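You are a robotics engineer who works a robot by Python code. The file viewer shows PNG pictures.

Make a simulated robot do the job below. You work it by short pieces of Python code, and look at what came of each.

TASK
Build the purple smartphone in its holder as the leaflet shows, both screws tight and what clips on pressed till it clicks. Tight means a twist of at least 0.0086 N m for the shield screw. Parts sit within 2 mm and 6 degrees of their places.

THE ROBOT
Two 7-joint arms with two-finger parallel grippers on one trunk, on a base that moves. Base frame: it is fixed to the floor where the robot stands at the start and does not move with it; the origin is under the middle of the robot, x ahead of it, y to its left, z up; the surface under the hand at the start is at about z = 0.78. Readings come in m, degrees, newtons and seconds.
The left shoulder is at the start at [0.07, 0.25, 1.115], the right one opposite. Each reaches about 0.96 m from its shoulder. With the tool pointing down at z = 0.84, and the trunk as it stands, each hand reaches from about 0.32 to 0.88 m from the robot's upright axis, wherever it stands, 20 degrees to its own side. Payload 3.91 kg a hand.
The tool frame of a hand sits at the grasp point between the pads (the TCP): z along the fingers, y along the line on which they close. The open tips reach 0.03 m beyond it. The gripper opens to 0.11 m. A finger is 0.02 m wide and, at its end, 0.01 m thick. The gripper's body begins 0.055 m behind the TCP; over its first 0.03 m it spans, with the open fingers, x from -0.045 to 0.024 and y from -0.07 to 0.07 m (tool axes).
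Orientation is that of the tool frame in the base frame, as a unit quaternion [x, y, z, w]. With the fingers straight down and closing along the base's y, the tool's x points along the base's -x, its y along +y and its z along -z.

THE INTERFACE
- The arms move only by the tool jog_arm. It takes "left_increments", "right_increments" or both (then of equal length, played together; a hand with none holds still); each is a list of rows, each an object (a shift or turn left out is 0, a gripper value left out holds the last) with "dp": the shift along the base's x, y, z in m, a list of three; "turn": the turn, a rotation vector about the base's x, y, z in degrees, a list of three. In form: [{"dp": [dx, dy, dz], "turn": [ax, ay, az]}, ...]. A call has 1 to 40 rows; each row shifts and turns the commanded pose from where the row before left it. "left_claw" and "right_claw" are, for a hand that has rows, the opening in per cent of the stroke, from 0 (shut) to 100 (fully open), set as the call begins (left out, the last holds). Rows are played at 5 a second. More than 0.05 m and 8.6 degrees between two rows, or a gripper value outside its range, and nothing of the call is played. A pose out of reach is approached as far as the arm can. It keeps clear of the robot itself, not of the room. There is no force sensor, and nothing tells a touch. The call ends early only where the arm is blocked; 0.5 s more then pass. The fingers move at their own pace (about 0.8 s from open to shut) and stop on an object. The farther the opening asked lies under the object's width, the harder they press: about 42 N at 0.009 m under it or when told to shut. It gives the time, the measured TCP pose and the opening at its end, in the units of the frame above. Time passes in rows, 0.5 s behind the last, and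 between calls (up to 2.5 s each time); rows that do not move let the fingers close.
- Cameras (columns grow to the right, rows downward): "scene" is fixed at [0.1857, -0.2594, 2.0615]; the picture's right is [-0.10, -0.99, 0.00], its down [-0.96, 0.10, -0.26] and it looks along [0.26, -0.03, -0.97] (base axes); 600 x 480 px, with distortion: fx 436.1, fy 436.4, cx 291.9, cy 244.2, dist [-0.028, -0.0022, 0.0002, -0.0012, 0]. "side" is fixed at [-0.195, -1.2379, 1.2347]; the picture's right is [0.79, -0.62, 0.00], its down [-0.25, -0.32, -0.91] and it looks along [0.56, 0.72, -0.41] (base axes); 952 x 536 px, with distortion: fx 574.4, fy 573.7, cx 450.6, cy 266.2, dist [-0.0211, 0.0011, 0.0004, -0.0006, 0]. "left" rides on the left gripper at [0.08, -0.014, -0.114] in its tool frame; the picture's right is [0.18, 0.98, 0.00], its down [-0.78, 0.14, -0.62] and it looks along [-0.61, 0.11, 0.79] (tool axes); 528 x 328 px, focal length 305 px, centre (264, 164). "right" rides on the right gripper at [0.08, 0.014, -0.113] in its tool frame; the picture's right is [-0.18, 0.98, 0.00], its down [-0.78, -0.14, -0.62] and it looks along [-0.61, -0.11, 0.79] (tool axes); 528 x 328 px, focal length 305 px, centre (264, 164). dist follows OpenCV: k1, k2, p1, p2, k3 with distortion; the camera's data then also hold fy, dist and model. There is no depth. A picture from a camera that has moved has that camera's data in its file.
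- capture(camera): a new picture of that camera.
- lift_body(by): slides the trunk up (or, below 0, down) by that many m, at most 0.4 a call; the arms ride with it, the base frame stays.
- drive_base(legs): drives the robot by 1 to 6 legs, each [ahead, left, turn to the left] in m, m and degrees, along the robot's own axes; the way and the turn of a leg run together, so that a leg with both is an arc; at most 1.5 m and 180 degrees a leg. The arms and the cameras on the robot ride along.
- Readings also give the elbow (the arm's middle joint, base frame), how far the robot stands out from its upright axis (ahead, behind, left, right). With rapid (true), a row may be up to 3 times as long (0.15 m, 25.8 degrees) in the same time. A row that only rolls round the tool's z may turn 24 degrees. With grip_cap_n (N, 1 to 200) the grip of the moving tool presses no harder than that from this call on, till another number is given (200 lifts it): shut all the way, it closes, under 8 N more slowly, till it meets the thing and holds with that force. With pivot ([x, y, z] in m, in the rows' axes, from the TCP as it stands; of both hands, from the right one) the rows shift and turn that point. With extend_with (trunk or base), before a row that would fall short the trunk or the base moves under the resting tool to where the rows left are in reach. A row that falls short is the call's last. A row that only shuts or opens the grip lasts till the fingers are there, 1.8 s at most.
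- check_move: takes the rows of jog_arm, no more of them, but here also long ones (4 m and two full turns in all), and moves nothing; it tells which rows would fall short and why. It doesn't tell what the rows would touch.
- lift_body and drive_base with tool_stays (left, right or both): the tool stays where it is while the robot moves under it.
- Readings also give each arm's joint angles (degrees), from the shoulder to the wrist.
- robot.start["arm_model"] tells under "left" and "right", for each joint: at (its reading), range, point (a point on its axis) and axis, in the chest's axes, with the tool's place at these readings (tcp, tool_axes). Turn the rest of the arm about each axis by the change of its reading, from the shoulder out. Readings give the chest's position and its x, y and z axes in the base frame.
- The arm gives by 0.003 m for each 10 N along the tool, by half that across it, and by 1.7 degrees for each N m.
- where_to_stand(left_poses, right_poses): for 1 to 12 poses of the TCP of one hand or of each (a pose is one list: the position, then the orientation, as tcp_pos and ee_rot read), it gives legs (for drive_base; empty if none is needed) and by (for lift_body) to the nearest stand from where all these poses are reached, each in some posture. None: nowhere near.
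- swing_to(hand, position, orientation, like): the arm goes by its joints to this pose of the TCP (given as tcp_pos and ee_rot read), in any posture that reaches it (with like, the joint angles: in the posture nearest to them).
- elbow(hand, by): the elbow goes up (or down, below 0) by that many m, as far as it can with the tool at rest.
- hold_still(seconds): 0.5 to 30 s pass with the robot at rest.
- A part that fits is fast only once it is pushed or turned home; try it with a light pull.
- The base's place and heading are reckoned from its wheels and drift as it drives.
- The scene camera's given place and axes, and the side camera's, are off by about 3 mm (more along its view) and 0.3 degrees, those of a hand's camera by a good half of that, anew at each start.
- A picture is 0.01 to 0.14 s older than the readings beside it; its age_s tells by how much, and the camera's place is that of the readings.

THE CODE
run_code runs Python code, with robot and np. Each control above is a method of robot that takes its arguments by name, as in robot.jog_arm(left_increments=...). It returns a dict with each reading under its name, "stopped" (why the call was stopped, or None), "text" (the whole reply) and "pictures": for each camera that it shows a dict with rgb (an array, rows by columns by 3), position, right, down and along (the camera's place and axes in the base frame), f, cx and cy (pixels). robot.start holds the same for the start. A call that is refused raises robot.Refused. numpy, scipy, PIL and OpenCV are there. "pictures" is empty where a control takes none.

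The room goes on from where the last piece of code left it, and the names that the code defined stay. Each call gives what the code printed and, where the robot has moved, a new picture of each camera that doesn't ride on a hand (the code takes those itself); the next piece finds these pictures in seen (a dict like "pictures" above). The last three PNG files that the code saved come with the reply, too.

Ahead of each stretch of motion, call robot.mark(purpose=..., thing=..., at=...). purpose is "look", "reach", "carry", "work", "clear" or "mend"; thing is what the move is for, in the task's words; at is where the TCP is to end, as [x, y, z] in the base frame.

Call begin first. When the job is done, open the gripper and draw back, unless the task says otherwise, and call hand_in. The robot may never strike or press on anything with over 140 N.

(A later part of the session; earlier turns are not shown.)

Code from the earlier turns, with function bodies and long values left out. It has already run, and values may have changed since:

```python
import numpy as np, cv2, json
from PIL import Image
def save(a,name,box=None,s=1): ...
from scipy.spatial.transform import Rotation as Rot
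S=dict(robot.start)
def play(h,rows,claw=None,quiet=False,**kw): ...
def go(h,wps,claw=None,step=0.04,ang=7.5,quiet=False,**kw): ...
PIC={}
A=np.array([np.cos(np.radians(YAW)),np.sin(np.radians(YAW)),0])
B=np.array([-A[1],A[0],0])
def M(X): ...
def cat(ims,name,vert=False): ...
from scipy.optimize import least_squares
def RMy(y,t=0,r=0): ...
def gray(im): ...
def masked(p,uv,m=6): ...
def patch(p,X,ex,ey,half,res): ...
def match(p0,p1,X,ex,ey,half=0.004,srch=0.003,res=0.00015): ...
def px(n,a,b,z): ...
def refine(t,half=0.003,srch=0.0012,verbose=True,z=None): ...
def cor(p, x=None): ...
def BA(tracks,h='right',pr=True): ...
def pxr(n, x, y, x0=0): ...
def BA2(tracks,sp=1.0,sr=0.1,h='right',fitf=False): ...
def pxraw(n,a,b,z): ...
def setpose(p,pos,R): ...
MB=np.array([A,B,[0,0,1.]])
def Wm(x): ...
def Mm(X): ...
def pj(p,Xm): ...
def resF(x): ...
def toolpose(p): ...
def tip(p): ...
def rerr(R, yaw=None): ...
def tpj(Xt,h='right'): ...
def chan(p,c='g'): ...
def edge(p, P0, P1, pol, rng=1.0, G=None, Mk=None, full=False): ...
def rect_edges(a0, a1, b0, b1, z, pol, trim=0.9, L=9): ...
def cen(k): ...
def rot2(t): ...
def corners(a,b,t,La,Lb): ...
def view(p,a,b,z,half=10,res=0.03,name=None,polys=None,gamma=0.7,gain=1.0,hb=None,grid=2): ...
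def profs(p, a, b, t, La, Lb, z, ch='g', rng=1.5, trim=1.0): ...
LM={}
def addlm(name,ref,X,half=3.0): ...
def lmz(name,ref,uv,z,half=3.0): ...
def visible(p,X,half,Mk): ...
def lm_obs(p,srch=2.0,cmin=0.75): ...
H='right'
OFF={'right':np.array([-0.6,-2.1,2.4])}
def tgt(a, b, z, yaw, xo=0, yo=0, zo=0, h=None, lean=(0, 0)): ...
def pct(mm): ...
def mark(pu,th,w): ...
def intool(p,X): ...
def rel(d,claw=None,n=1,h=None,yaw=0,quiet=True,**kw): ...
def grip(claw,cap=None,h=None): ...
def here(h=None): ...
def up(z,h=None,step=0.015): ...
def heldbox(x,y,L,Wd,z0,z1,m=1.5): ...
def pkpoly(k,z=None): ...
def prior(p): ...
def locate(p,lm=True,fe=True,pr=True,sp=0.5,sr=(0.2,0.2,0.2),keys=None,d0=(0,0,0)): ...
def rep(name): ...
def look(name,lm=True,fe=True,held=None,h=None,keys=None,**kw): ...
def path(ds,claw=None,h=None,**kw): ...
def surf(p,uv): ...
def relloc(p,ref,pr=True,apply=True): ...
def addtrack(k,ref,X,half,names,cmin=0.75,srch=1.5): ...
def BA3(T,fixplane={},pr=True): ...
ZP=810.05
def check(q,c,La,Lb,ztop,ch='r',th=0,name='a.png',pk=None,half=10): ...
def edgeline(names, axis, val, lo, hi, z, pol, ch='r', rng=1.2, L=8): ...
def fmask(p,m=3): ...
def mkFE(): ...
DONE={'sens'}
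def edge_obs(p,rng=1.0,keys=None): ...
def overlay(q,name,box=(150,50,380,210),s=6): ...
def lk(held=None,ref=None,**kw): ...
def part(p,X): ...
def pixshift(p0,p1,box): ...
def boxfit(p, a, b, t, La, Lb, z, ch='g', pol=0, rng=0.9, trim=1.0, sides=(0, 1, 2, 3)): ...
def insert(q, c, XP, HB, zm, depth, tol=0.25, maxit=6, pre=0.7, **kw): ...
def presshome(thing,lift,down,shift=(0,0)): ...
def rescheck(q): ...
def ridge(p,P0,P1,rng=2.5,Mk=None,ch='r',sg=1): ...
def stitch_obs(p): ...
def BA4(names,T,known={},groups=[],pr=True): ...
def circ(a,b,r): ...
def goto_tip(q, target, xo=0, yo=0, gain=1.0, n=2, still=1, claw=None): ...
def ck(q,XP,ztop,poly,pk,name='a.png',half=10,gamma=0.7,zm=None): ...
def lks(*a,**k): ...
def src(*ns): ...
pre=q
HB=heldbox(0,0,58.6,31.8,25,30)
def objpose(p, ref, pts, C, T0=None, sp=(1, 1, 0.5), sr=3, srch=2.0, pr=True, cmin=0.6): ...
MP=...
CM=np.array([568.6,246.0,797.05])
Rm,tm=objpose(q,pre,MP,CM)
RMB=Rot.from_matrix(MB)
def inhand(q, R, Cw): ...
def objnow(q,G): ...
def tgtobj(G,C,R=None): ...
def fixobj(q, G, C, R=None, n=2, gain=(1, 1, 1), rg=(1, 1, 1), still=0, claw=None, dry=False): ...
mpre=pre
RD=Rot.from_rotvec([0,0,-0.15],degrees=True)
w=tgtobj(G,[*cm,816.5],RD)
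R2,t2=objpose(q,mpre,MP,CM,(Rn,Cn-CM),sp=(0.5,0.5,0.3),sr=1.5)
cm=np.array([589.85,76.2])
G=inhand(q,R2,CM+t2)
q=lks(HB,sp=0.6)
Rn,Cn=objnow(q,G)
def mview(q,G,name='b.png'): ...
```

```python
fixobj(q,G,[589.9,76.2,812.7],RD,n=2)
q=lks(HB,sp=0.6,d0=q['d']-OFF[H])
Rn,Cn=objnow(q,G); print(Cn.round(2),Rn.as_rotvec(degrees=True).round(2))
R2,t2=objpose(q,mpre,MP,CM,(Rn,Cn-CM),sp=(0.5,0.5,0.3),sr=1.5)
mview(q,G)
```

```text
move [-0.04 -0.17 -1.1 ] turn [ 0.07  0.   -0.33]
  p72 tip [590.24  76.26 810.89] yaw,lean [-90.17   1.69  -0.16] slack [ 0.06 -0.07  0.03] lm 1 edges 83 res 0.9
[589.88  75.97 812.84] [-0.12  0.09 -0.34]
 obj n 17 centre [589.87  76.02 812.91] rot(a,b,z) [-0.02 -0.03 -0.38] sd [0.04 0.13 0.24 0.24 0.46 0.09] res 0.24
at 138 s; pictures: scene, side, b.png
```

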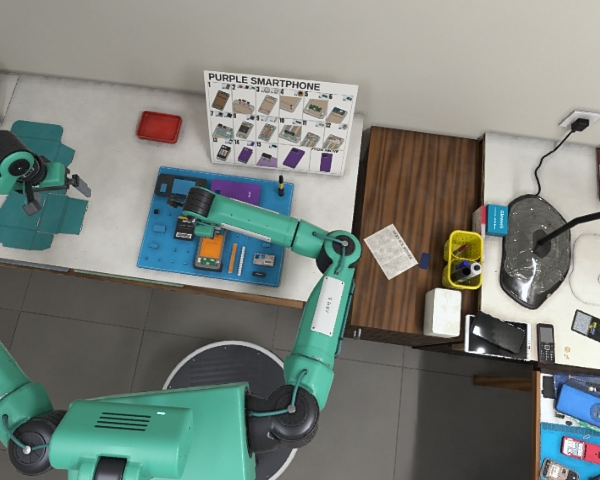

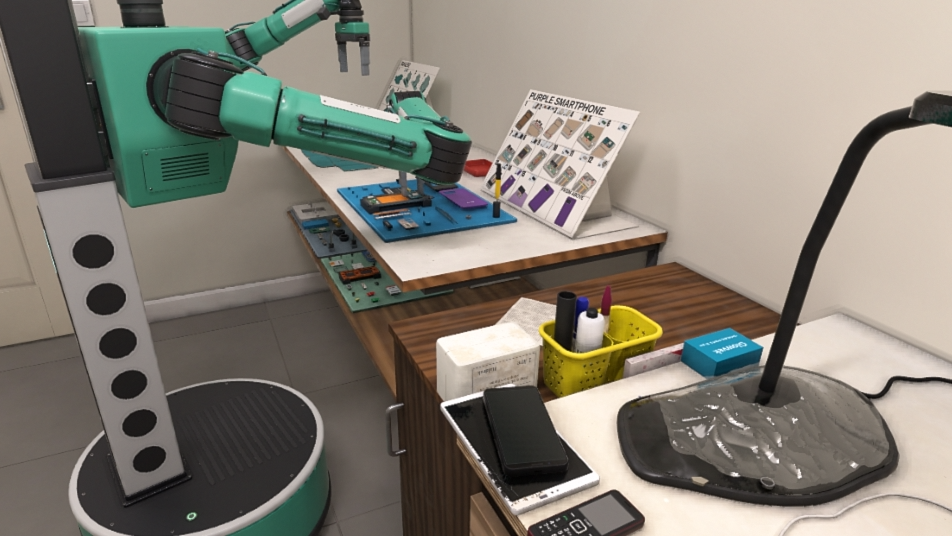

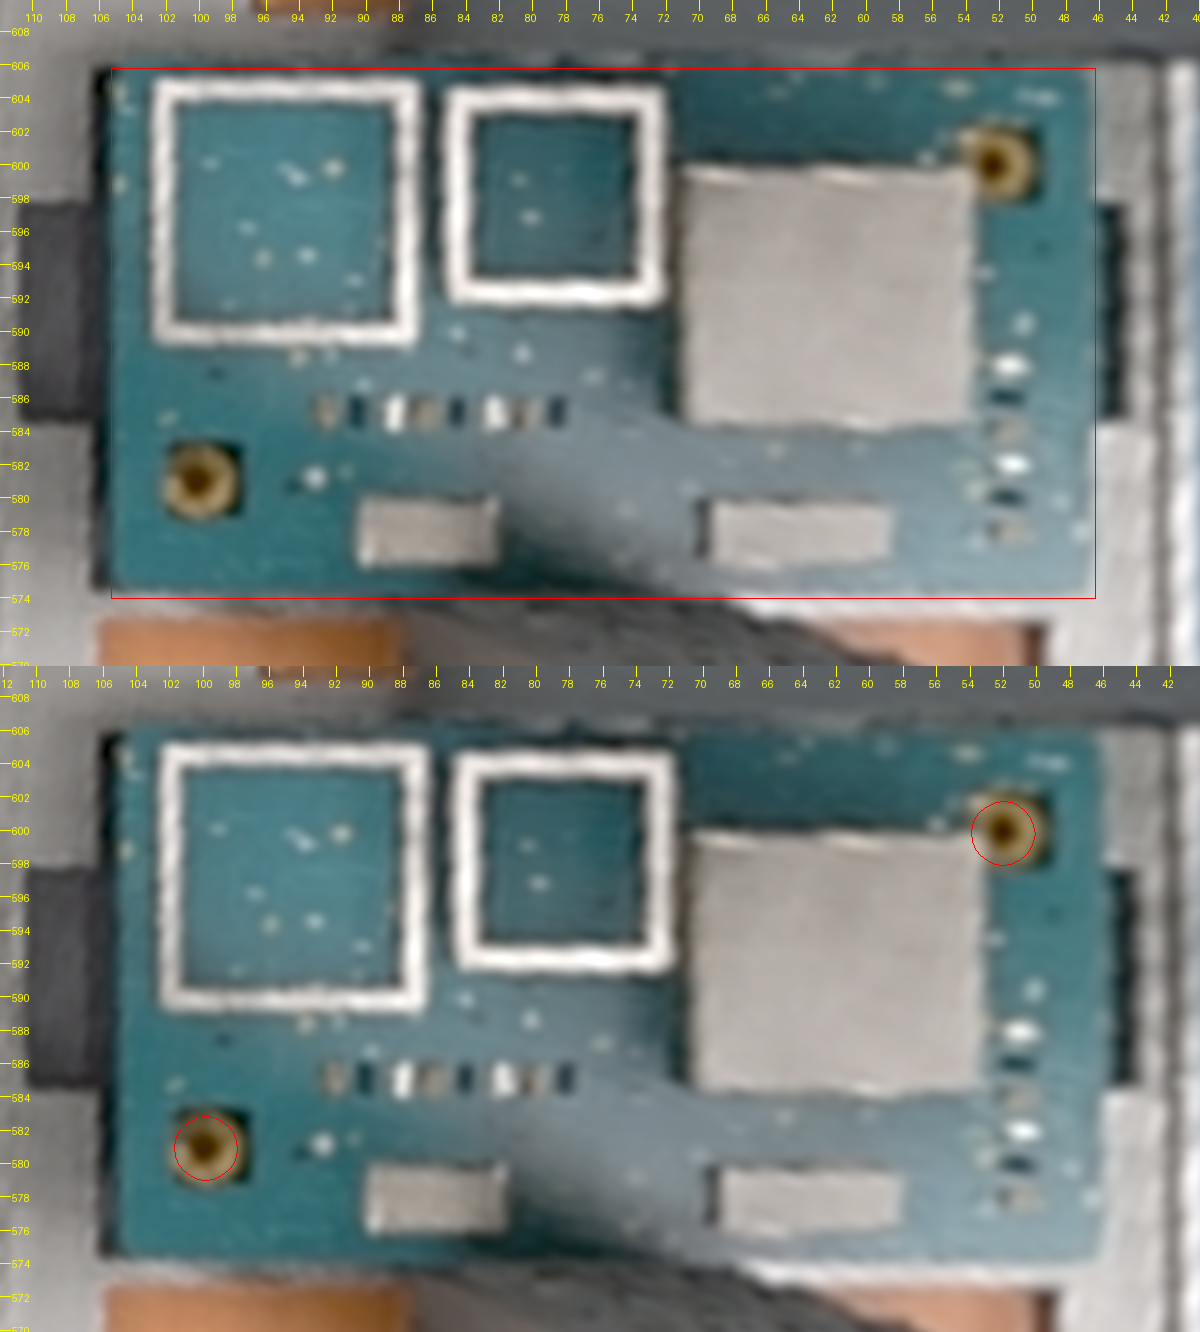

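```python
grip(pct(35.2))
q=lks(HB,sp=0.6,d0=q['d']-OFF[H])
R2,t2=objpose(q,mpre,MP,CM,(RD,np.array([589.9,76.1,808.3])-CM),sp=(0.5,0.5,1.5),sr=2,srch=2.5)
cat([view(q,*cm,808.3,20,0.06,polys=[corners(cm[0],cm[1]-0.2,0,31.8,59)],hb=36),view(q,*cm,ZP,20,0.06,polys=[pkpoly('main')[:,:2]],hb=36)],'b.png',True)
```

```text
gap 0.0342 t 138.9
  p73 tip [590.11  76.77 811.02] yaw,lean [-90.19   1.6    0.33] slack [-0.07  0.44  0.16] lm 3 edges 81 res 0.8
 obj n 19 centre [589.89  76.02 810.62] rot(a,b,z) [ 4.52 -0.19 -0.44] sd [0.04 0.19 0.35 0.27 0.35 0.09] res 0.47
at 139 s; pictures: scene, side, b.png
```

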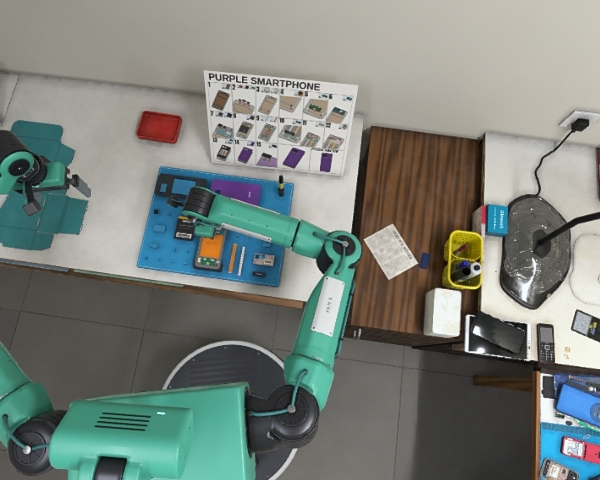

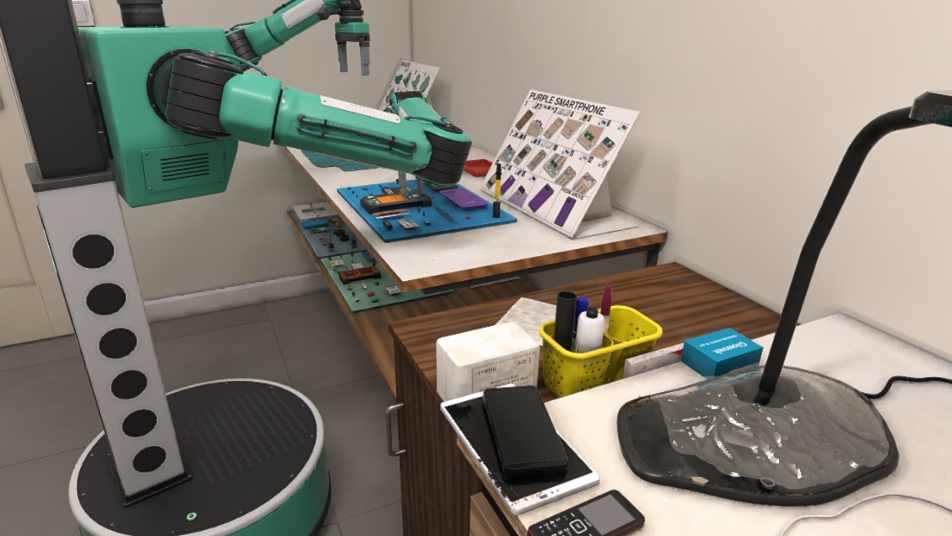

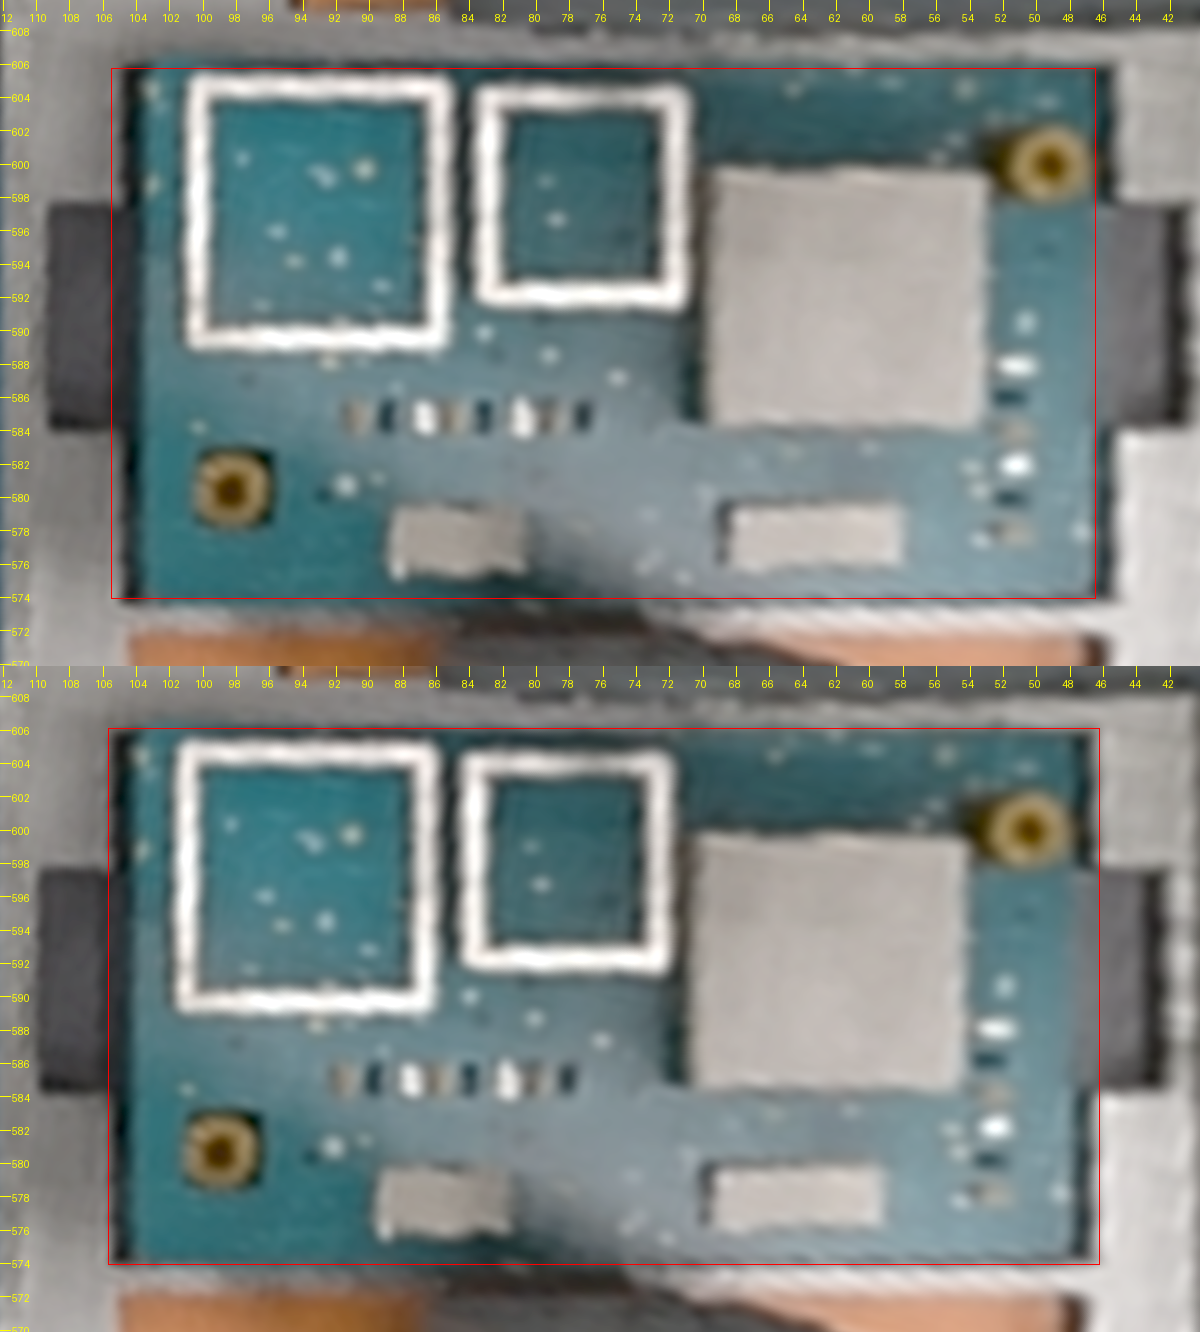

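```python
mark('work','main board',tgt(594,86,810,-90))
path([(0,0,5)])
go(H,[tgt(593,82,816.5,-90)+(0.003,),tgt(594,84.5,815.5,-90)+(0.002,)],claw=0)
path([(0,0,-1.3),(-0.2,0.7,-0.7),(-0.3,0.8,-0.7)])
q=lks(HB,sp=0.8); print(S['right_finger_gap'])
R3,t3=objpose(q,mpre,MP,CM,(Rot.from_rotvec([2.5,0,-0.3],degrees=True),np.array([589.9,76.1,809.5])-CM),sp=(0.3,0.3,1.5),sr=2,srch=2.5)
cat([view(q,*cm,808.3,20,0.06,polys=[corners(cm[0],cm[1]-0.2,0,31.8,59)],hb=36),view(q,*cm,812.3,20,0.06,polys=[circ(580.9,99.85,1.9),circ(599.8,52,1.9)],hb=36)],'b.png',True)
```

```text
right t 141.5 pos [ 0.5954 -0.0577  0.8449] err mm [ 0.8 -1.3  1.5] rot err [-0.19  0.43 -0.17] gap 0.0138 stopped None
  p74 tip [593.7   86.17 812.46] yaw,lean [-90.33  -0.59  -0.57] slack [ 0.2   0.17 -0.34] lm 4 edges 89 res 1.24
0.0001
 obj n 2 centre [589.97  75.92 808.96] rot(a,b,z) [2.66 8.13 0.14] sd [0.3  0.33 1.05 1.71 1.68 0.6 ] res 0.54
at 143 s; pictures: scene, side, b.png
```

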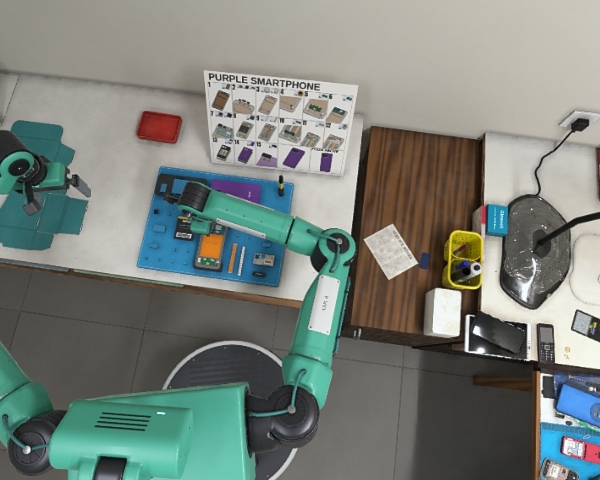

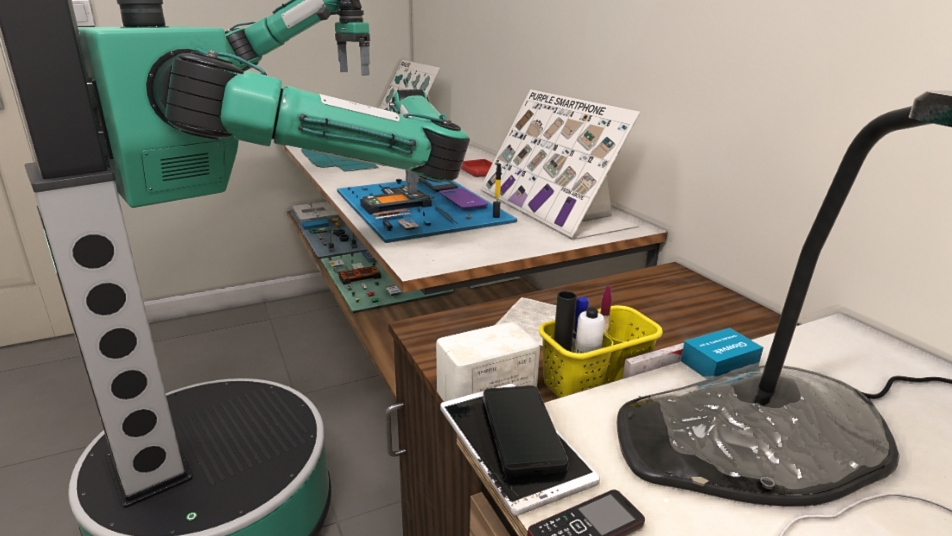

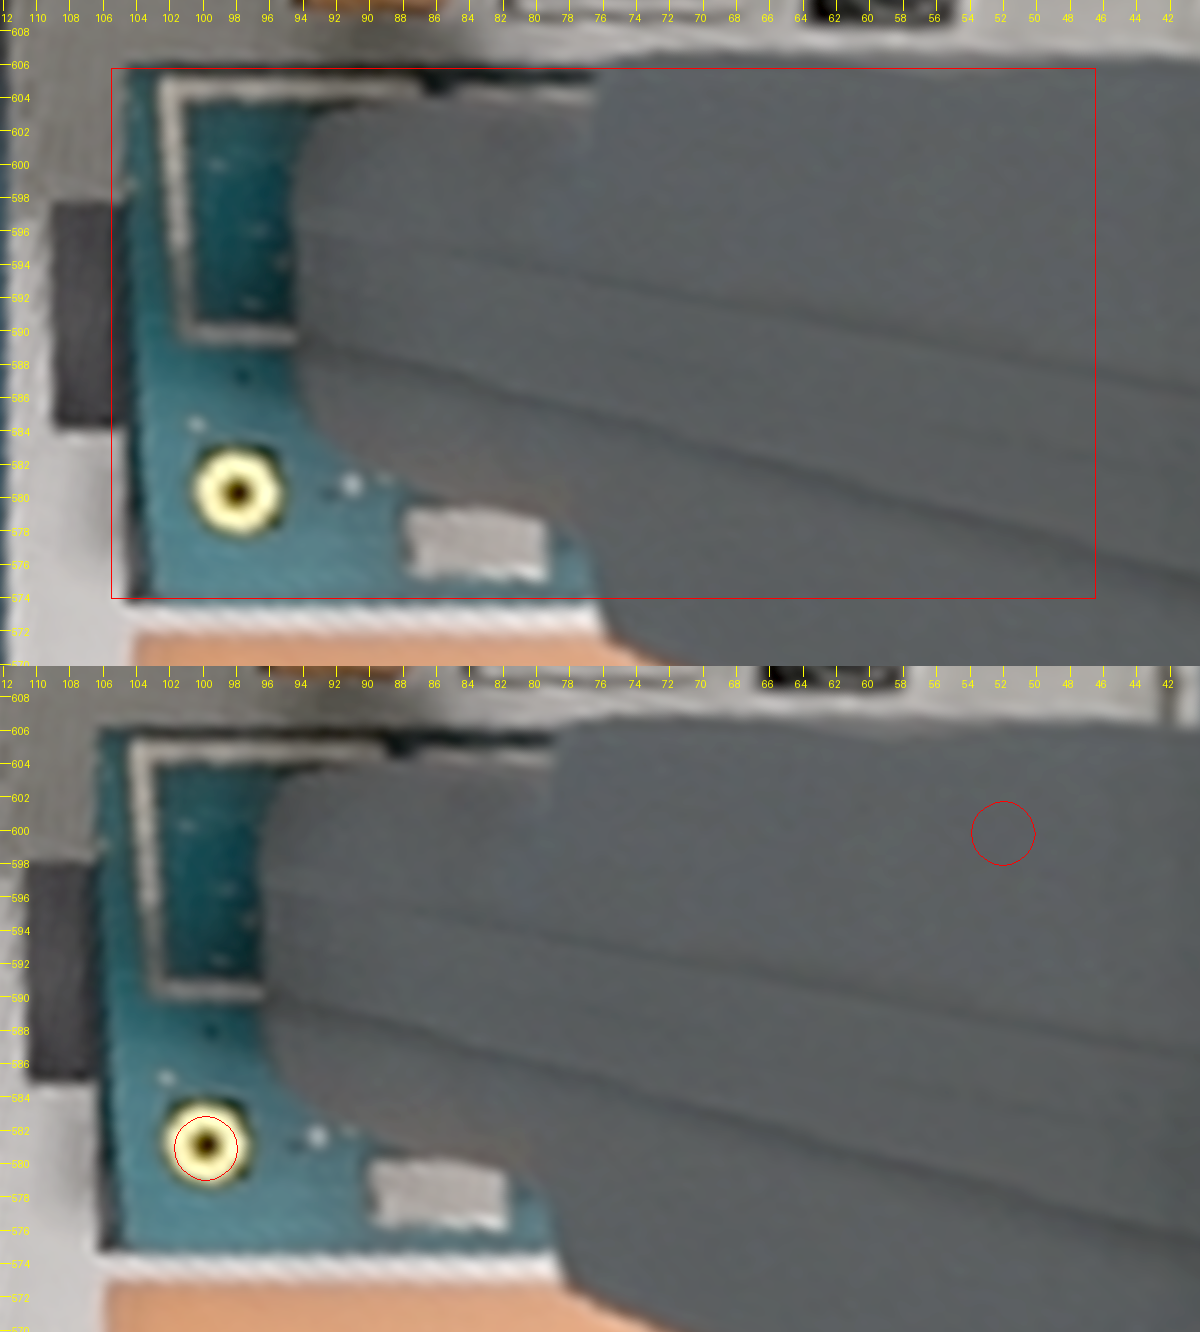

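```python
ims=[]
for n in ['p71','p72','p73','p74']:
    I=view(PIC[n],580.9,99.85,812.3,6,0.03,polys=[circ(580.9,99.85,2.0)],gamma=0.6); ims.append(I)
cat(ims,'a.png')
ims=[]
for n in ['p71','p72','p73','p74']:
    uv=np.round(pj(PIC[n],np.array([580.9,99.85,812.3]))).astype(int); a=PIC[n]['rgb'][uv[1]-10:uv[1]+10,uv[0]-10:uv[0]+10][::-1,::-1]
    ims.append(Image.fromarray(((a/255.)**0.6*255).astype('u1')).resize((400,400),Image.NEAREST))
cat(ims,'b.png')
MP2=[((563.3,272.1,797.05),1.2),((560,262.8,797.05),1.6),((556.9,259.5,798.2),2.6),((556.9,253,798.2),2.6),((583.5,272,798.75),1.8),((569,272,798.75),1.8),((578.8,269.3,797.05),1.3),((566,269,797.05),1.2),((577.3,274.5,797.05),1.0)]
R3,t3=objpose(q,mpre,MP2,CM,(Rot.from_rotvec([3,6,-0.3],degrees=True),np.array([589.9,76.1,809.8])-CM),sp=(0.3,0.3,1.5),sr=3,srch=1.5,cmin=0.5)
for nm,(R_,t_) in (('p73',(R2,t2)),('p74',(R3,t3))):
    print(nm,[ (CM+t_+R_.apply(np.array(X)-CM)).round(2) for X in [(559.8,269.7,797.05),(584.5,275.3,797.05),(552.8,275.3,797.05),(584.5,216.3,797.05),(552.8,216.3,797.05)]])
```

```text
obj n 4 centre [590.    75.79 809.05] rot(a,b,z) [2.21 8.78 0.11] sd [0.24 0.35 0.92 1.49 1.25 0.54] res 0.05
p73 [array([581.27,  99.71, 812.46]), array([606.01, 105.1 , 812.98]), array([574.31, 105.35, 812.88]), array([605.57,  46.29, 808.33]), array([573.87,  46.53, 808.23])]
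p74 [array([581.32,  99.43, 811.31]), array([605.74, 105.15, 807.76]), array([574.41, 104.99, 812.6 ]), array([605.68,  46.19, 805.48]), array([574.35,  46.04, 810.32])]
at 143 s; pictures: a.png, b.png
```

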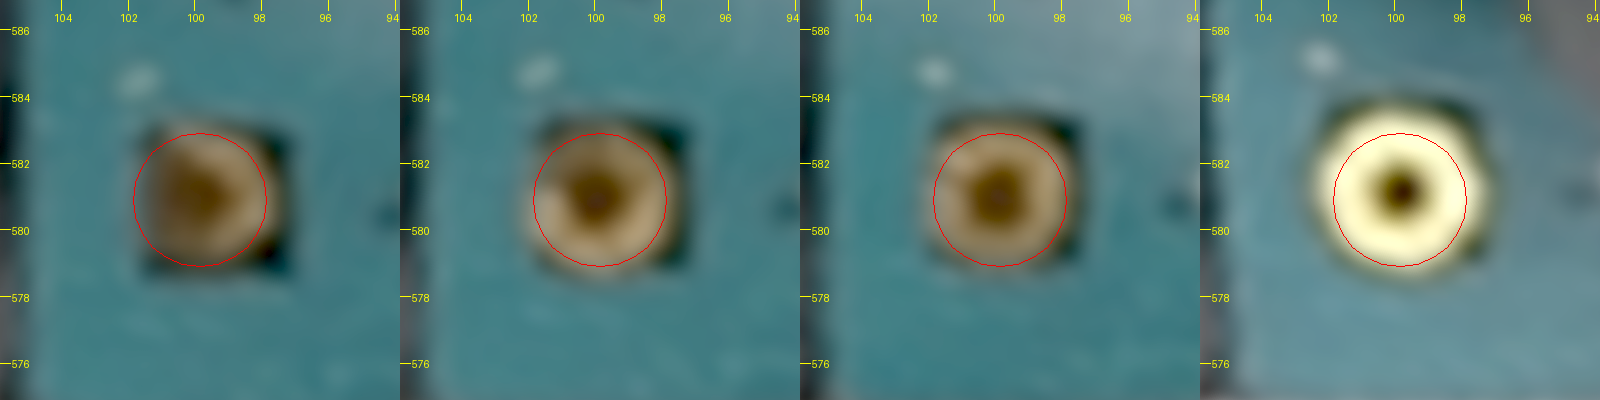

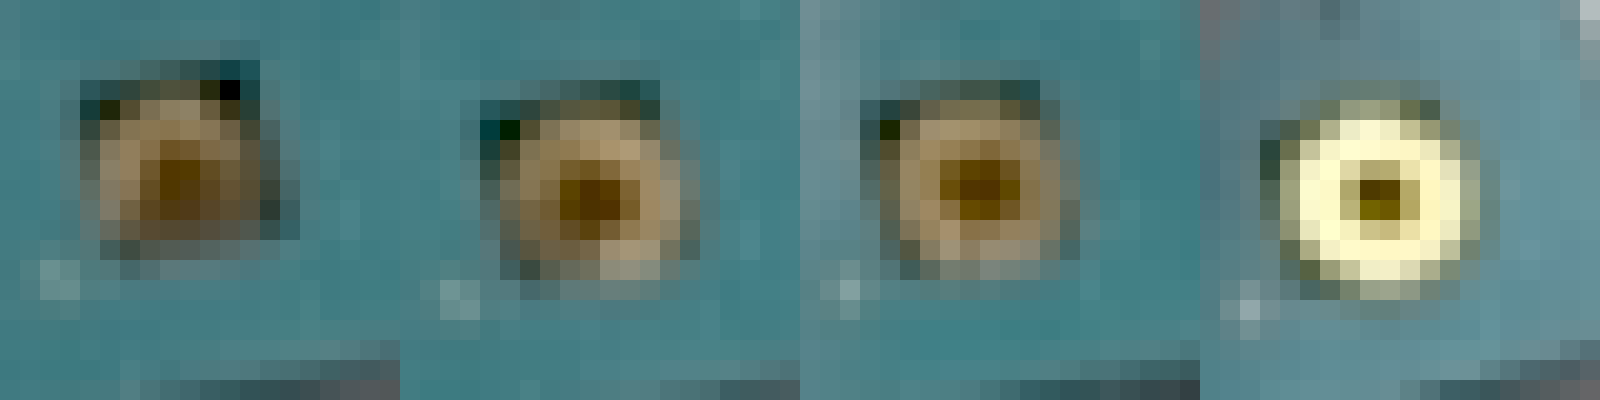

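```python
robot.mark(purpose='mend',thing='main board',at=[round(float(x),4) for x in tgt(592,86,810,-90)[0]])
path([(-0.6,0,-0.5),(-0.9,0.1,-0.4),(-0.9,0.1,-0.2)])
q=lks(HB,sp=0.8,d0=q['d']-OFF[H])
cat([view(q,*cm,808.3,20,0.06,polys=[corners(cm[0],cm[1]-0.2,0,31.8,59)],hb=36),view(q,*cm,812.3,20,0.06,polys=[circ(580.9,99.85,1.9),circ(599.8,52,1.9)],hb=36)],'b.png',True)
```

```text
p75 tip [591.5   86.01 811.66] yaw,lean [-90.34  -0.62  -0.56] slack [ 0.4  -0.19 -0.04] lm 4 edges 86 res 1.2
at 145 s; pictures: scene, side, b.png
```

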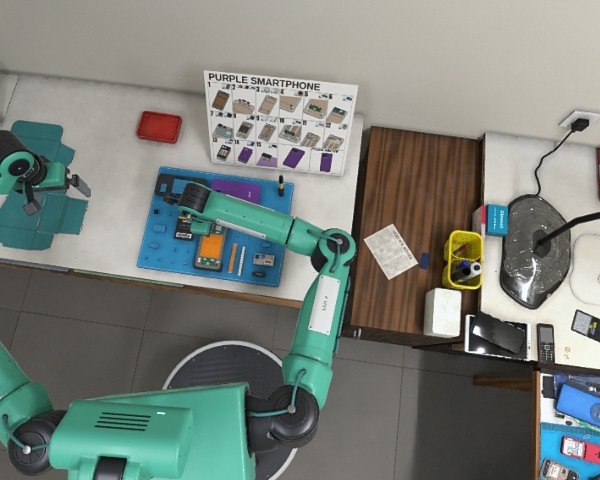

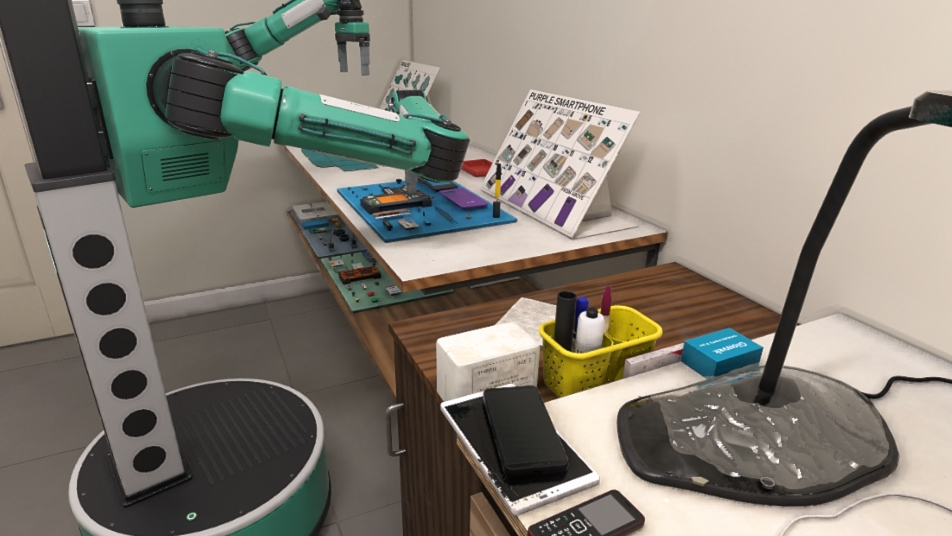

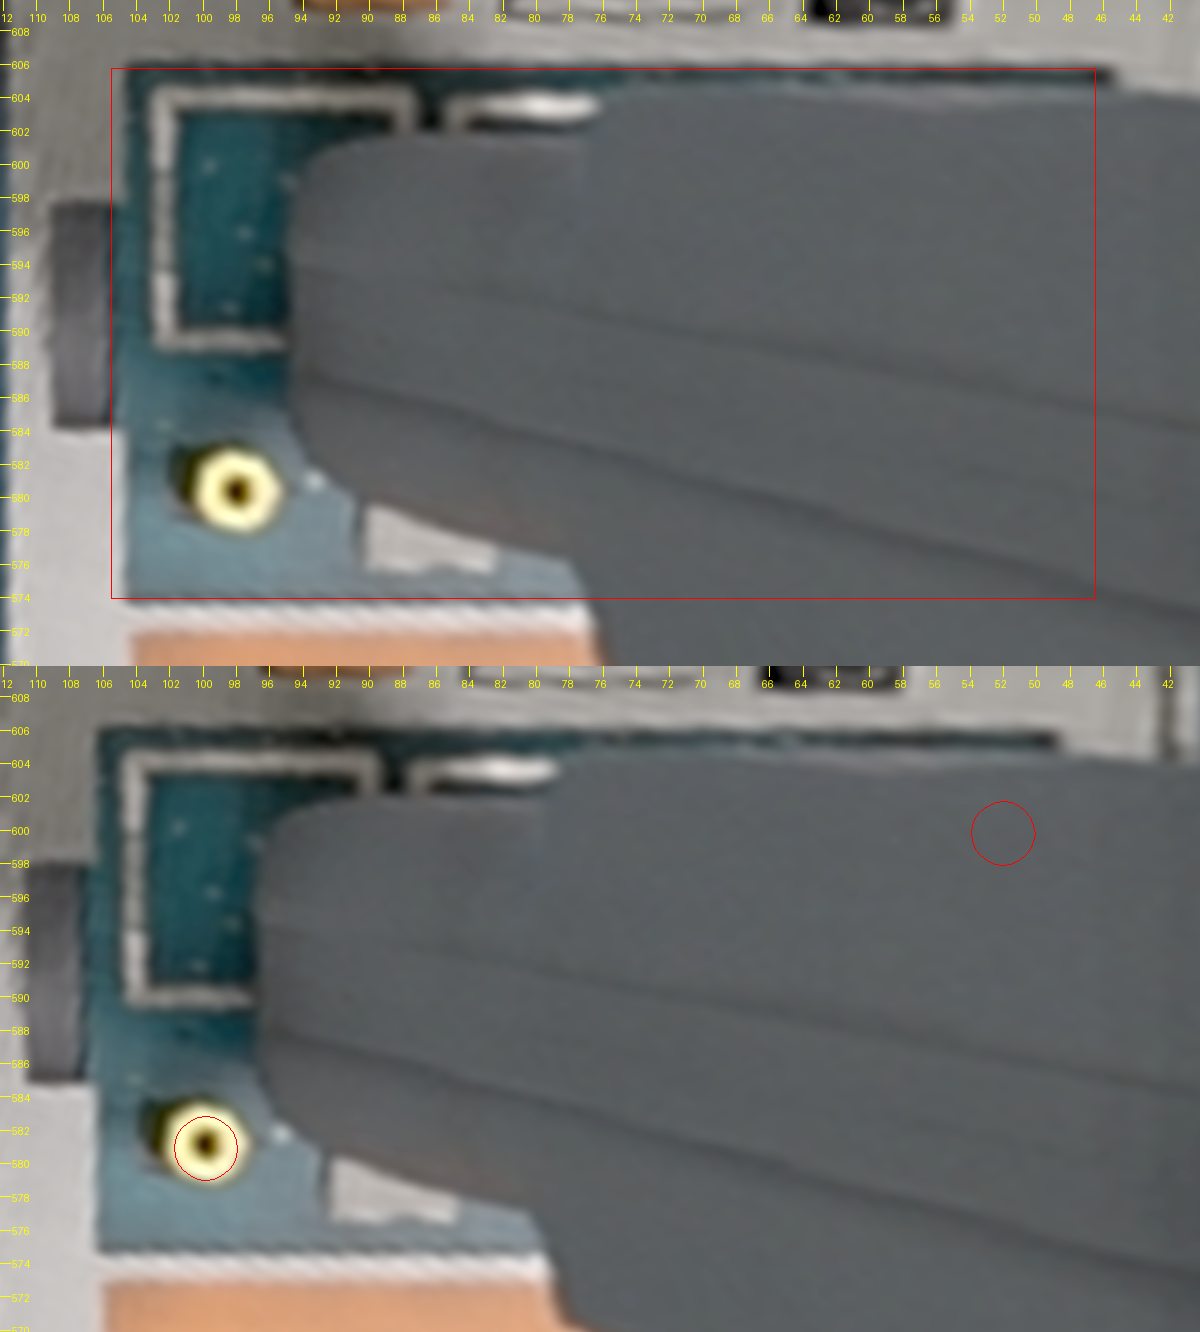

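```python
mark('work','main board',tgt(592.5,84.5,810,-90))
path([(1.0,-1.5,-1.3),(0,0,-1.6),(0,0,-1.6)])
q=lks(HB,sp=1.0,d0=q['d']-OFF[H]+[0,0,2.7])
cat([view(q,*cm,808.3,20,0.06,polys=[corners(cm[0],cm[1]-0.2,0,31.8,59)],hb=36)],'b.png',True)
for n in('p67','p68','p54'):
    print(n); boxfit(PIC[n],618.9,265.7,12,12.3,12.3,802.4,'b',rng=0.7); profs(PIC[n],618.9,265.7,12,12.3,12.3,802.4,'b',rng=3.5)
view(PIC['p68'],618.9,265.7,802.4,12,0.04,'a.png',[corners(618.9,265.7,12,12.3,12.3)])
for X in [(576.2,265.0),(577.04,249.0)]:
    profs(mpre,*X,0,14.6 if X[1]>260 else 11.6,14.6 if X[1]>260 else 11.6,798.75,'r',rng=1.8,trim=2)
```

```text
p76 tip [592.46  84.71 809.28] yaw,lean [-90.32  -0.52  -0.44] slack [0.36 0.01 2.08] lm 4 edges 89 res 1.35
p67
   +a off 0.07 turn 12.0 n 3 sd 0.01
   -b off -0.07 turn 14.0 n 3 sd 0.03
   +a slope -0.20 [(0.07, 66)]
   -b slope -0.52 [(-0.11, 69)]
   -a slope 0.12 [(-1.34, 18), (-0.77, -19), (0.61, 47)]
   +b slope 0.43 [(-1.61, 20), (-0.86, -20), (0.07, -13), (0.82, 17), (2.5, 42), (3.37, 13)]
p68
   +a off 0.03 turn 12.8 n 3 sd 0.01
   -b off -0.26 turn 14.3 n 3 sd 0.00
   -a off 0.60 turn 11.7 n 3 sd 0.01
   +b off -0.13 turn 10.9 n 3 sd 0.39
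   +a slope -0.20 [(0.04, 71)]
   -b slope -0.53 [(-0.32, 72)]
   -a slope 0.11 [(-1.64, 20), (-0.86, -16), (0.58, 49)]
   +b slope 0.44 [(-1.37, 12), (-0.74, -15), (0.19, -15), (0.97, 17), (2.65, 45)]
p54
   +a off -0.17 turn 14.3 n 2 sd 0.00
   -b off -0.10 turn 12.6 n 3 sd 0.01
   -a off 0.33 turn 14.3 n 2 sd 0.00
   +a slope -0.55 [(-0.11, 129)]
   -b slope -0.60 [(-0.08, 83)]
   -a slope 0.46 [(-1.28, 13), (-0.77, -17), (0.37, -25), (0.97, 27), (2.83, 48)]
   +b slope 0.51 [(-1.61, 11), (-0.92, -12), (-0.14, -31), (0.64, 21), (1.33, -8), (1.54, -9), (1.75, -9), (2.08, -11), (2.83, 19), (3.37, -23)]
   +a slope 0.00 [(-0.96, 212), (0.12, -215)]
   -b slope -0.48 [(-1.32, 230), (-0.18, -214), (1.56, 240)]
   -a slope -0.11 [(-0.21, 225), (0.84, -222)]
   +b slope 0.38 [(0.06, 225), (1.17, -242)]
   +a slope 0.01 [(-0.78, 223), (0.36, -225)]
   -b slope -0.59 [(-1.44, 193), (-0.27, -166)]
   -a slope -0.09 [(-0.42, 252), (0.66, -247)]
   +b slope 0.50 [(0.09, 237), (1.32, -240)]
at 146 s; pictures: scene, side, b.png, a.png
```

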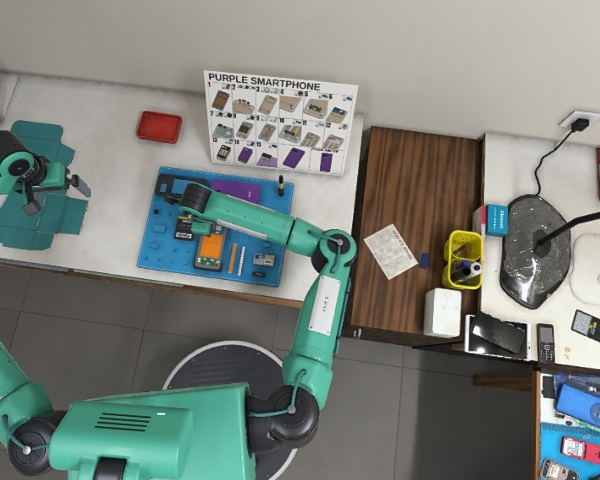

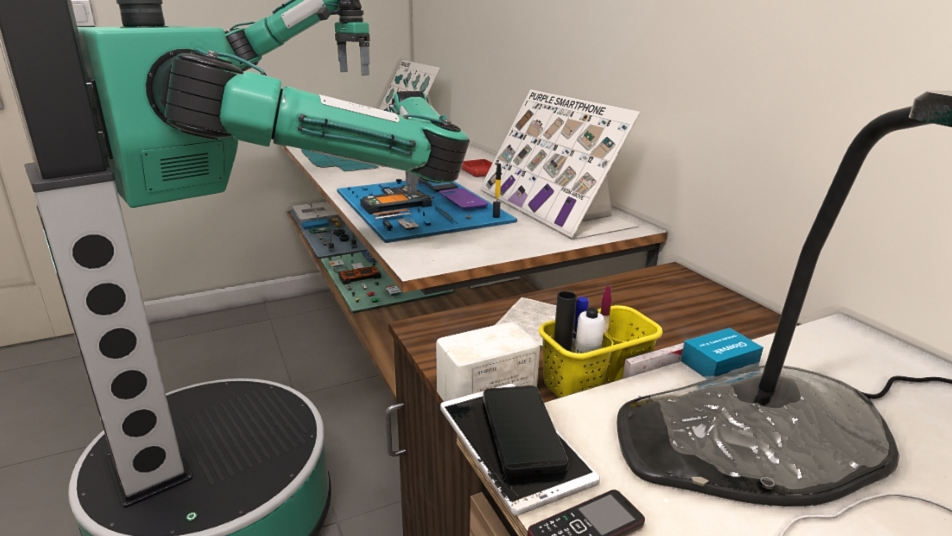

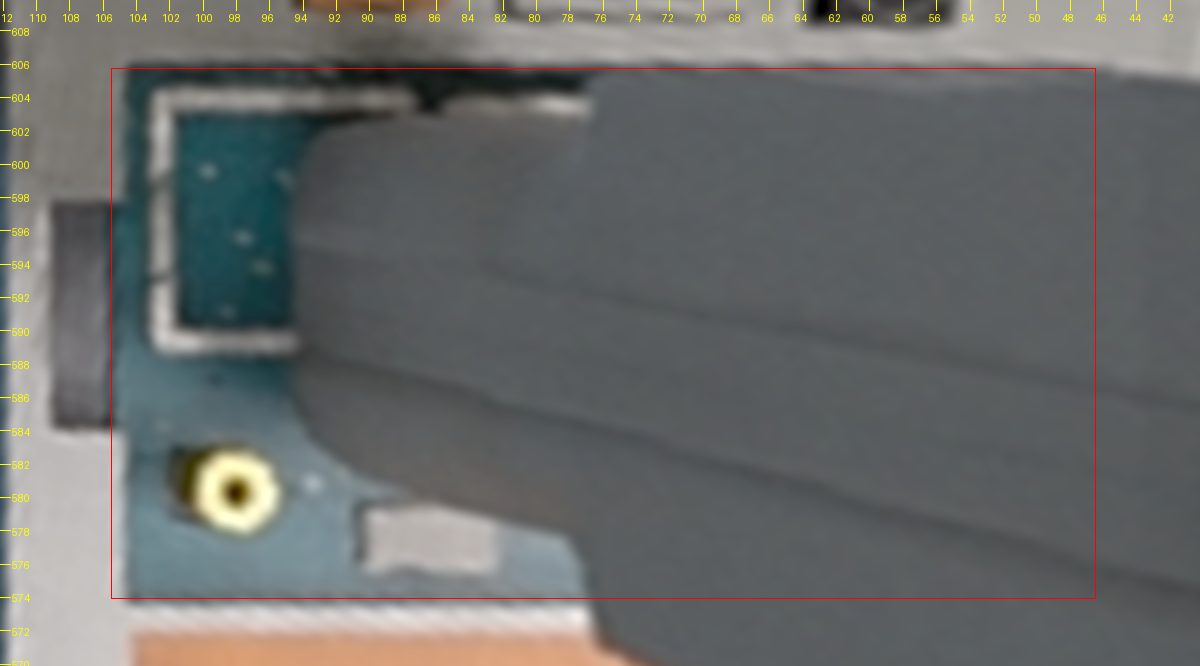

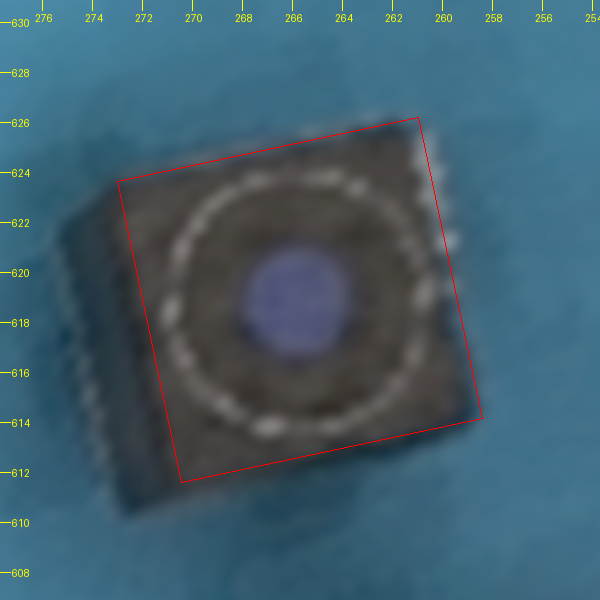

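```python
DONE.add('main'); mkFE()
robot.mark(purpose='clear',thing='main board',at=[round(float(x),4) for x in up(818)[0]])
path([(0,0,5),(1,3,7)])
OFF[H]=np.array([2.6,-2.2,1.7])
w=tgt(618.9,265.7,803.5,12.7)
mark('reach','big camera',tgt(618.9,265.7,799.9,12.7))
go(H,[tgt(617,250,822,5),tgt(618.9,265.7,811,12.7)+(0.02,),w+(0.008,)],claw=pct(21),grip_cap_n=8)
q=lks(fe=False,sp=1.0); print([l[0] for l in q['lo']])
save(q['rgb'],'a.png',s=2)
view(q,618.9,265.7,802.4,14,0.04,'b.png',[corners(618.9,265.7,12.7,12.4,12.4)])
```

```text
right t 150.4 pos [0.6634 0.1135 0.8316] err mm [ 1.   0.3 -0.2] rot err [-0.35 -0.34 -0.05] gap 0.0211 stopped None
  p77 tip [618.9 265.7 803.5] yaw,lean [12.7 -0.   0. ] slack [-0.  0.  0.] lm 0 edges 0 res None
[]
at 151 s; pictures: scene, side, a.png, b.png
```

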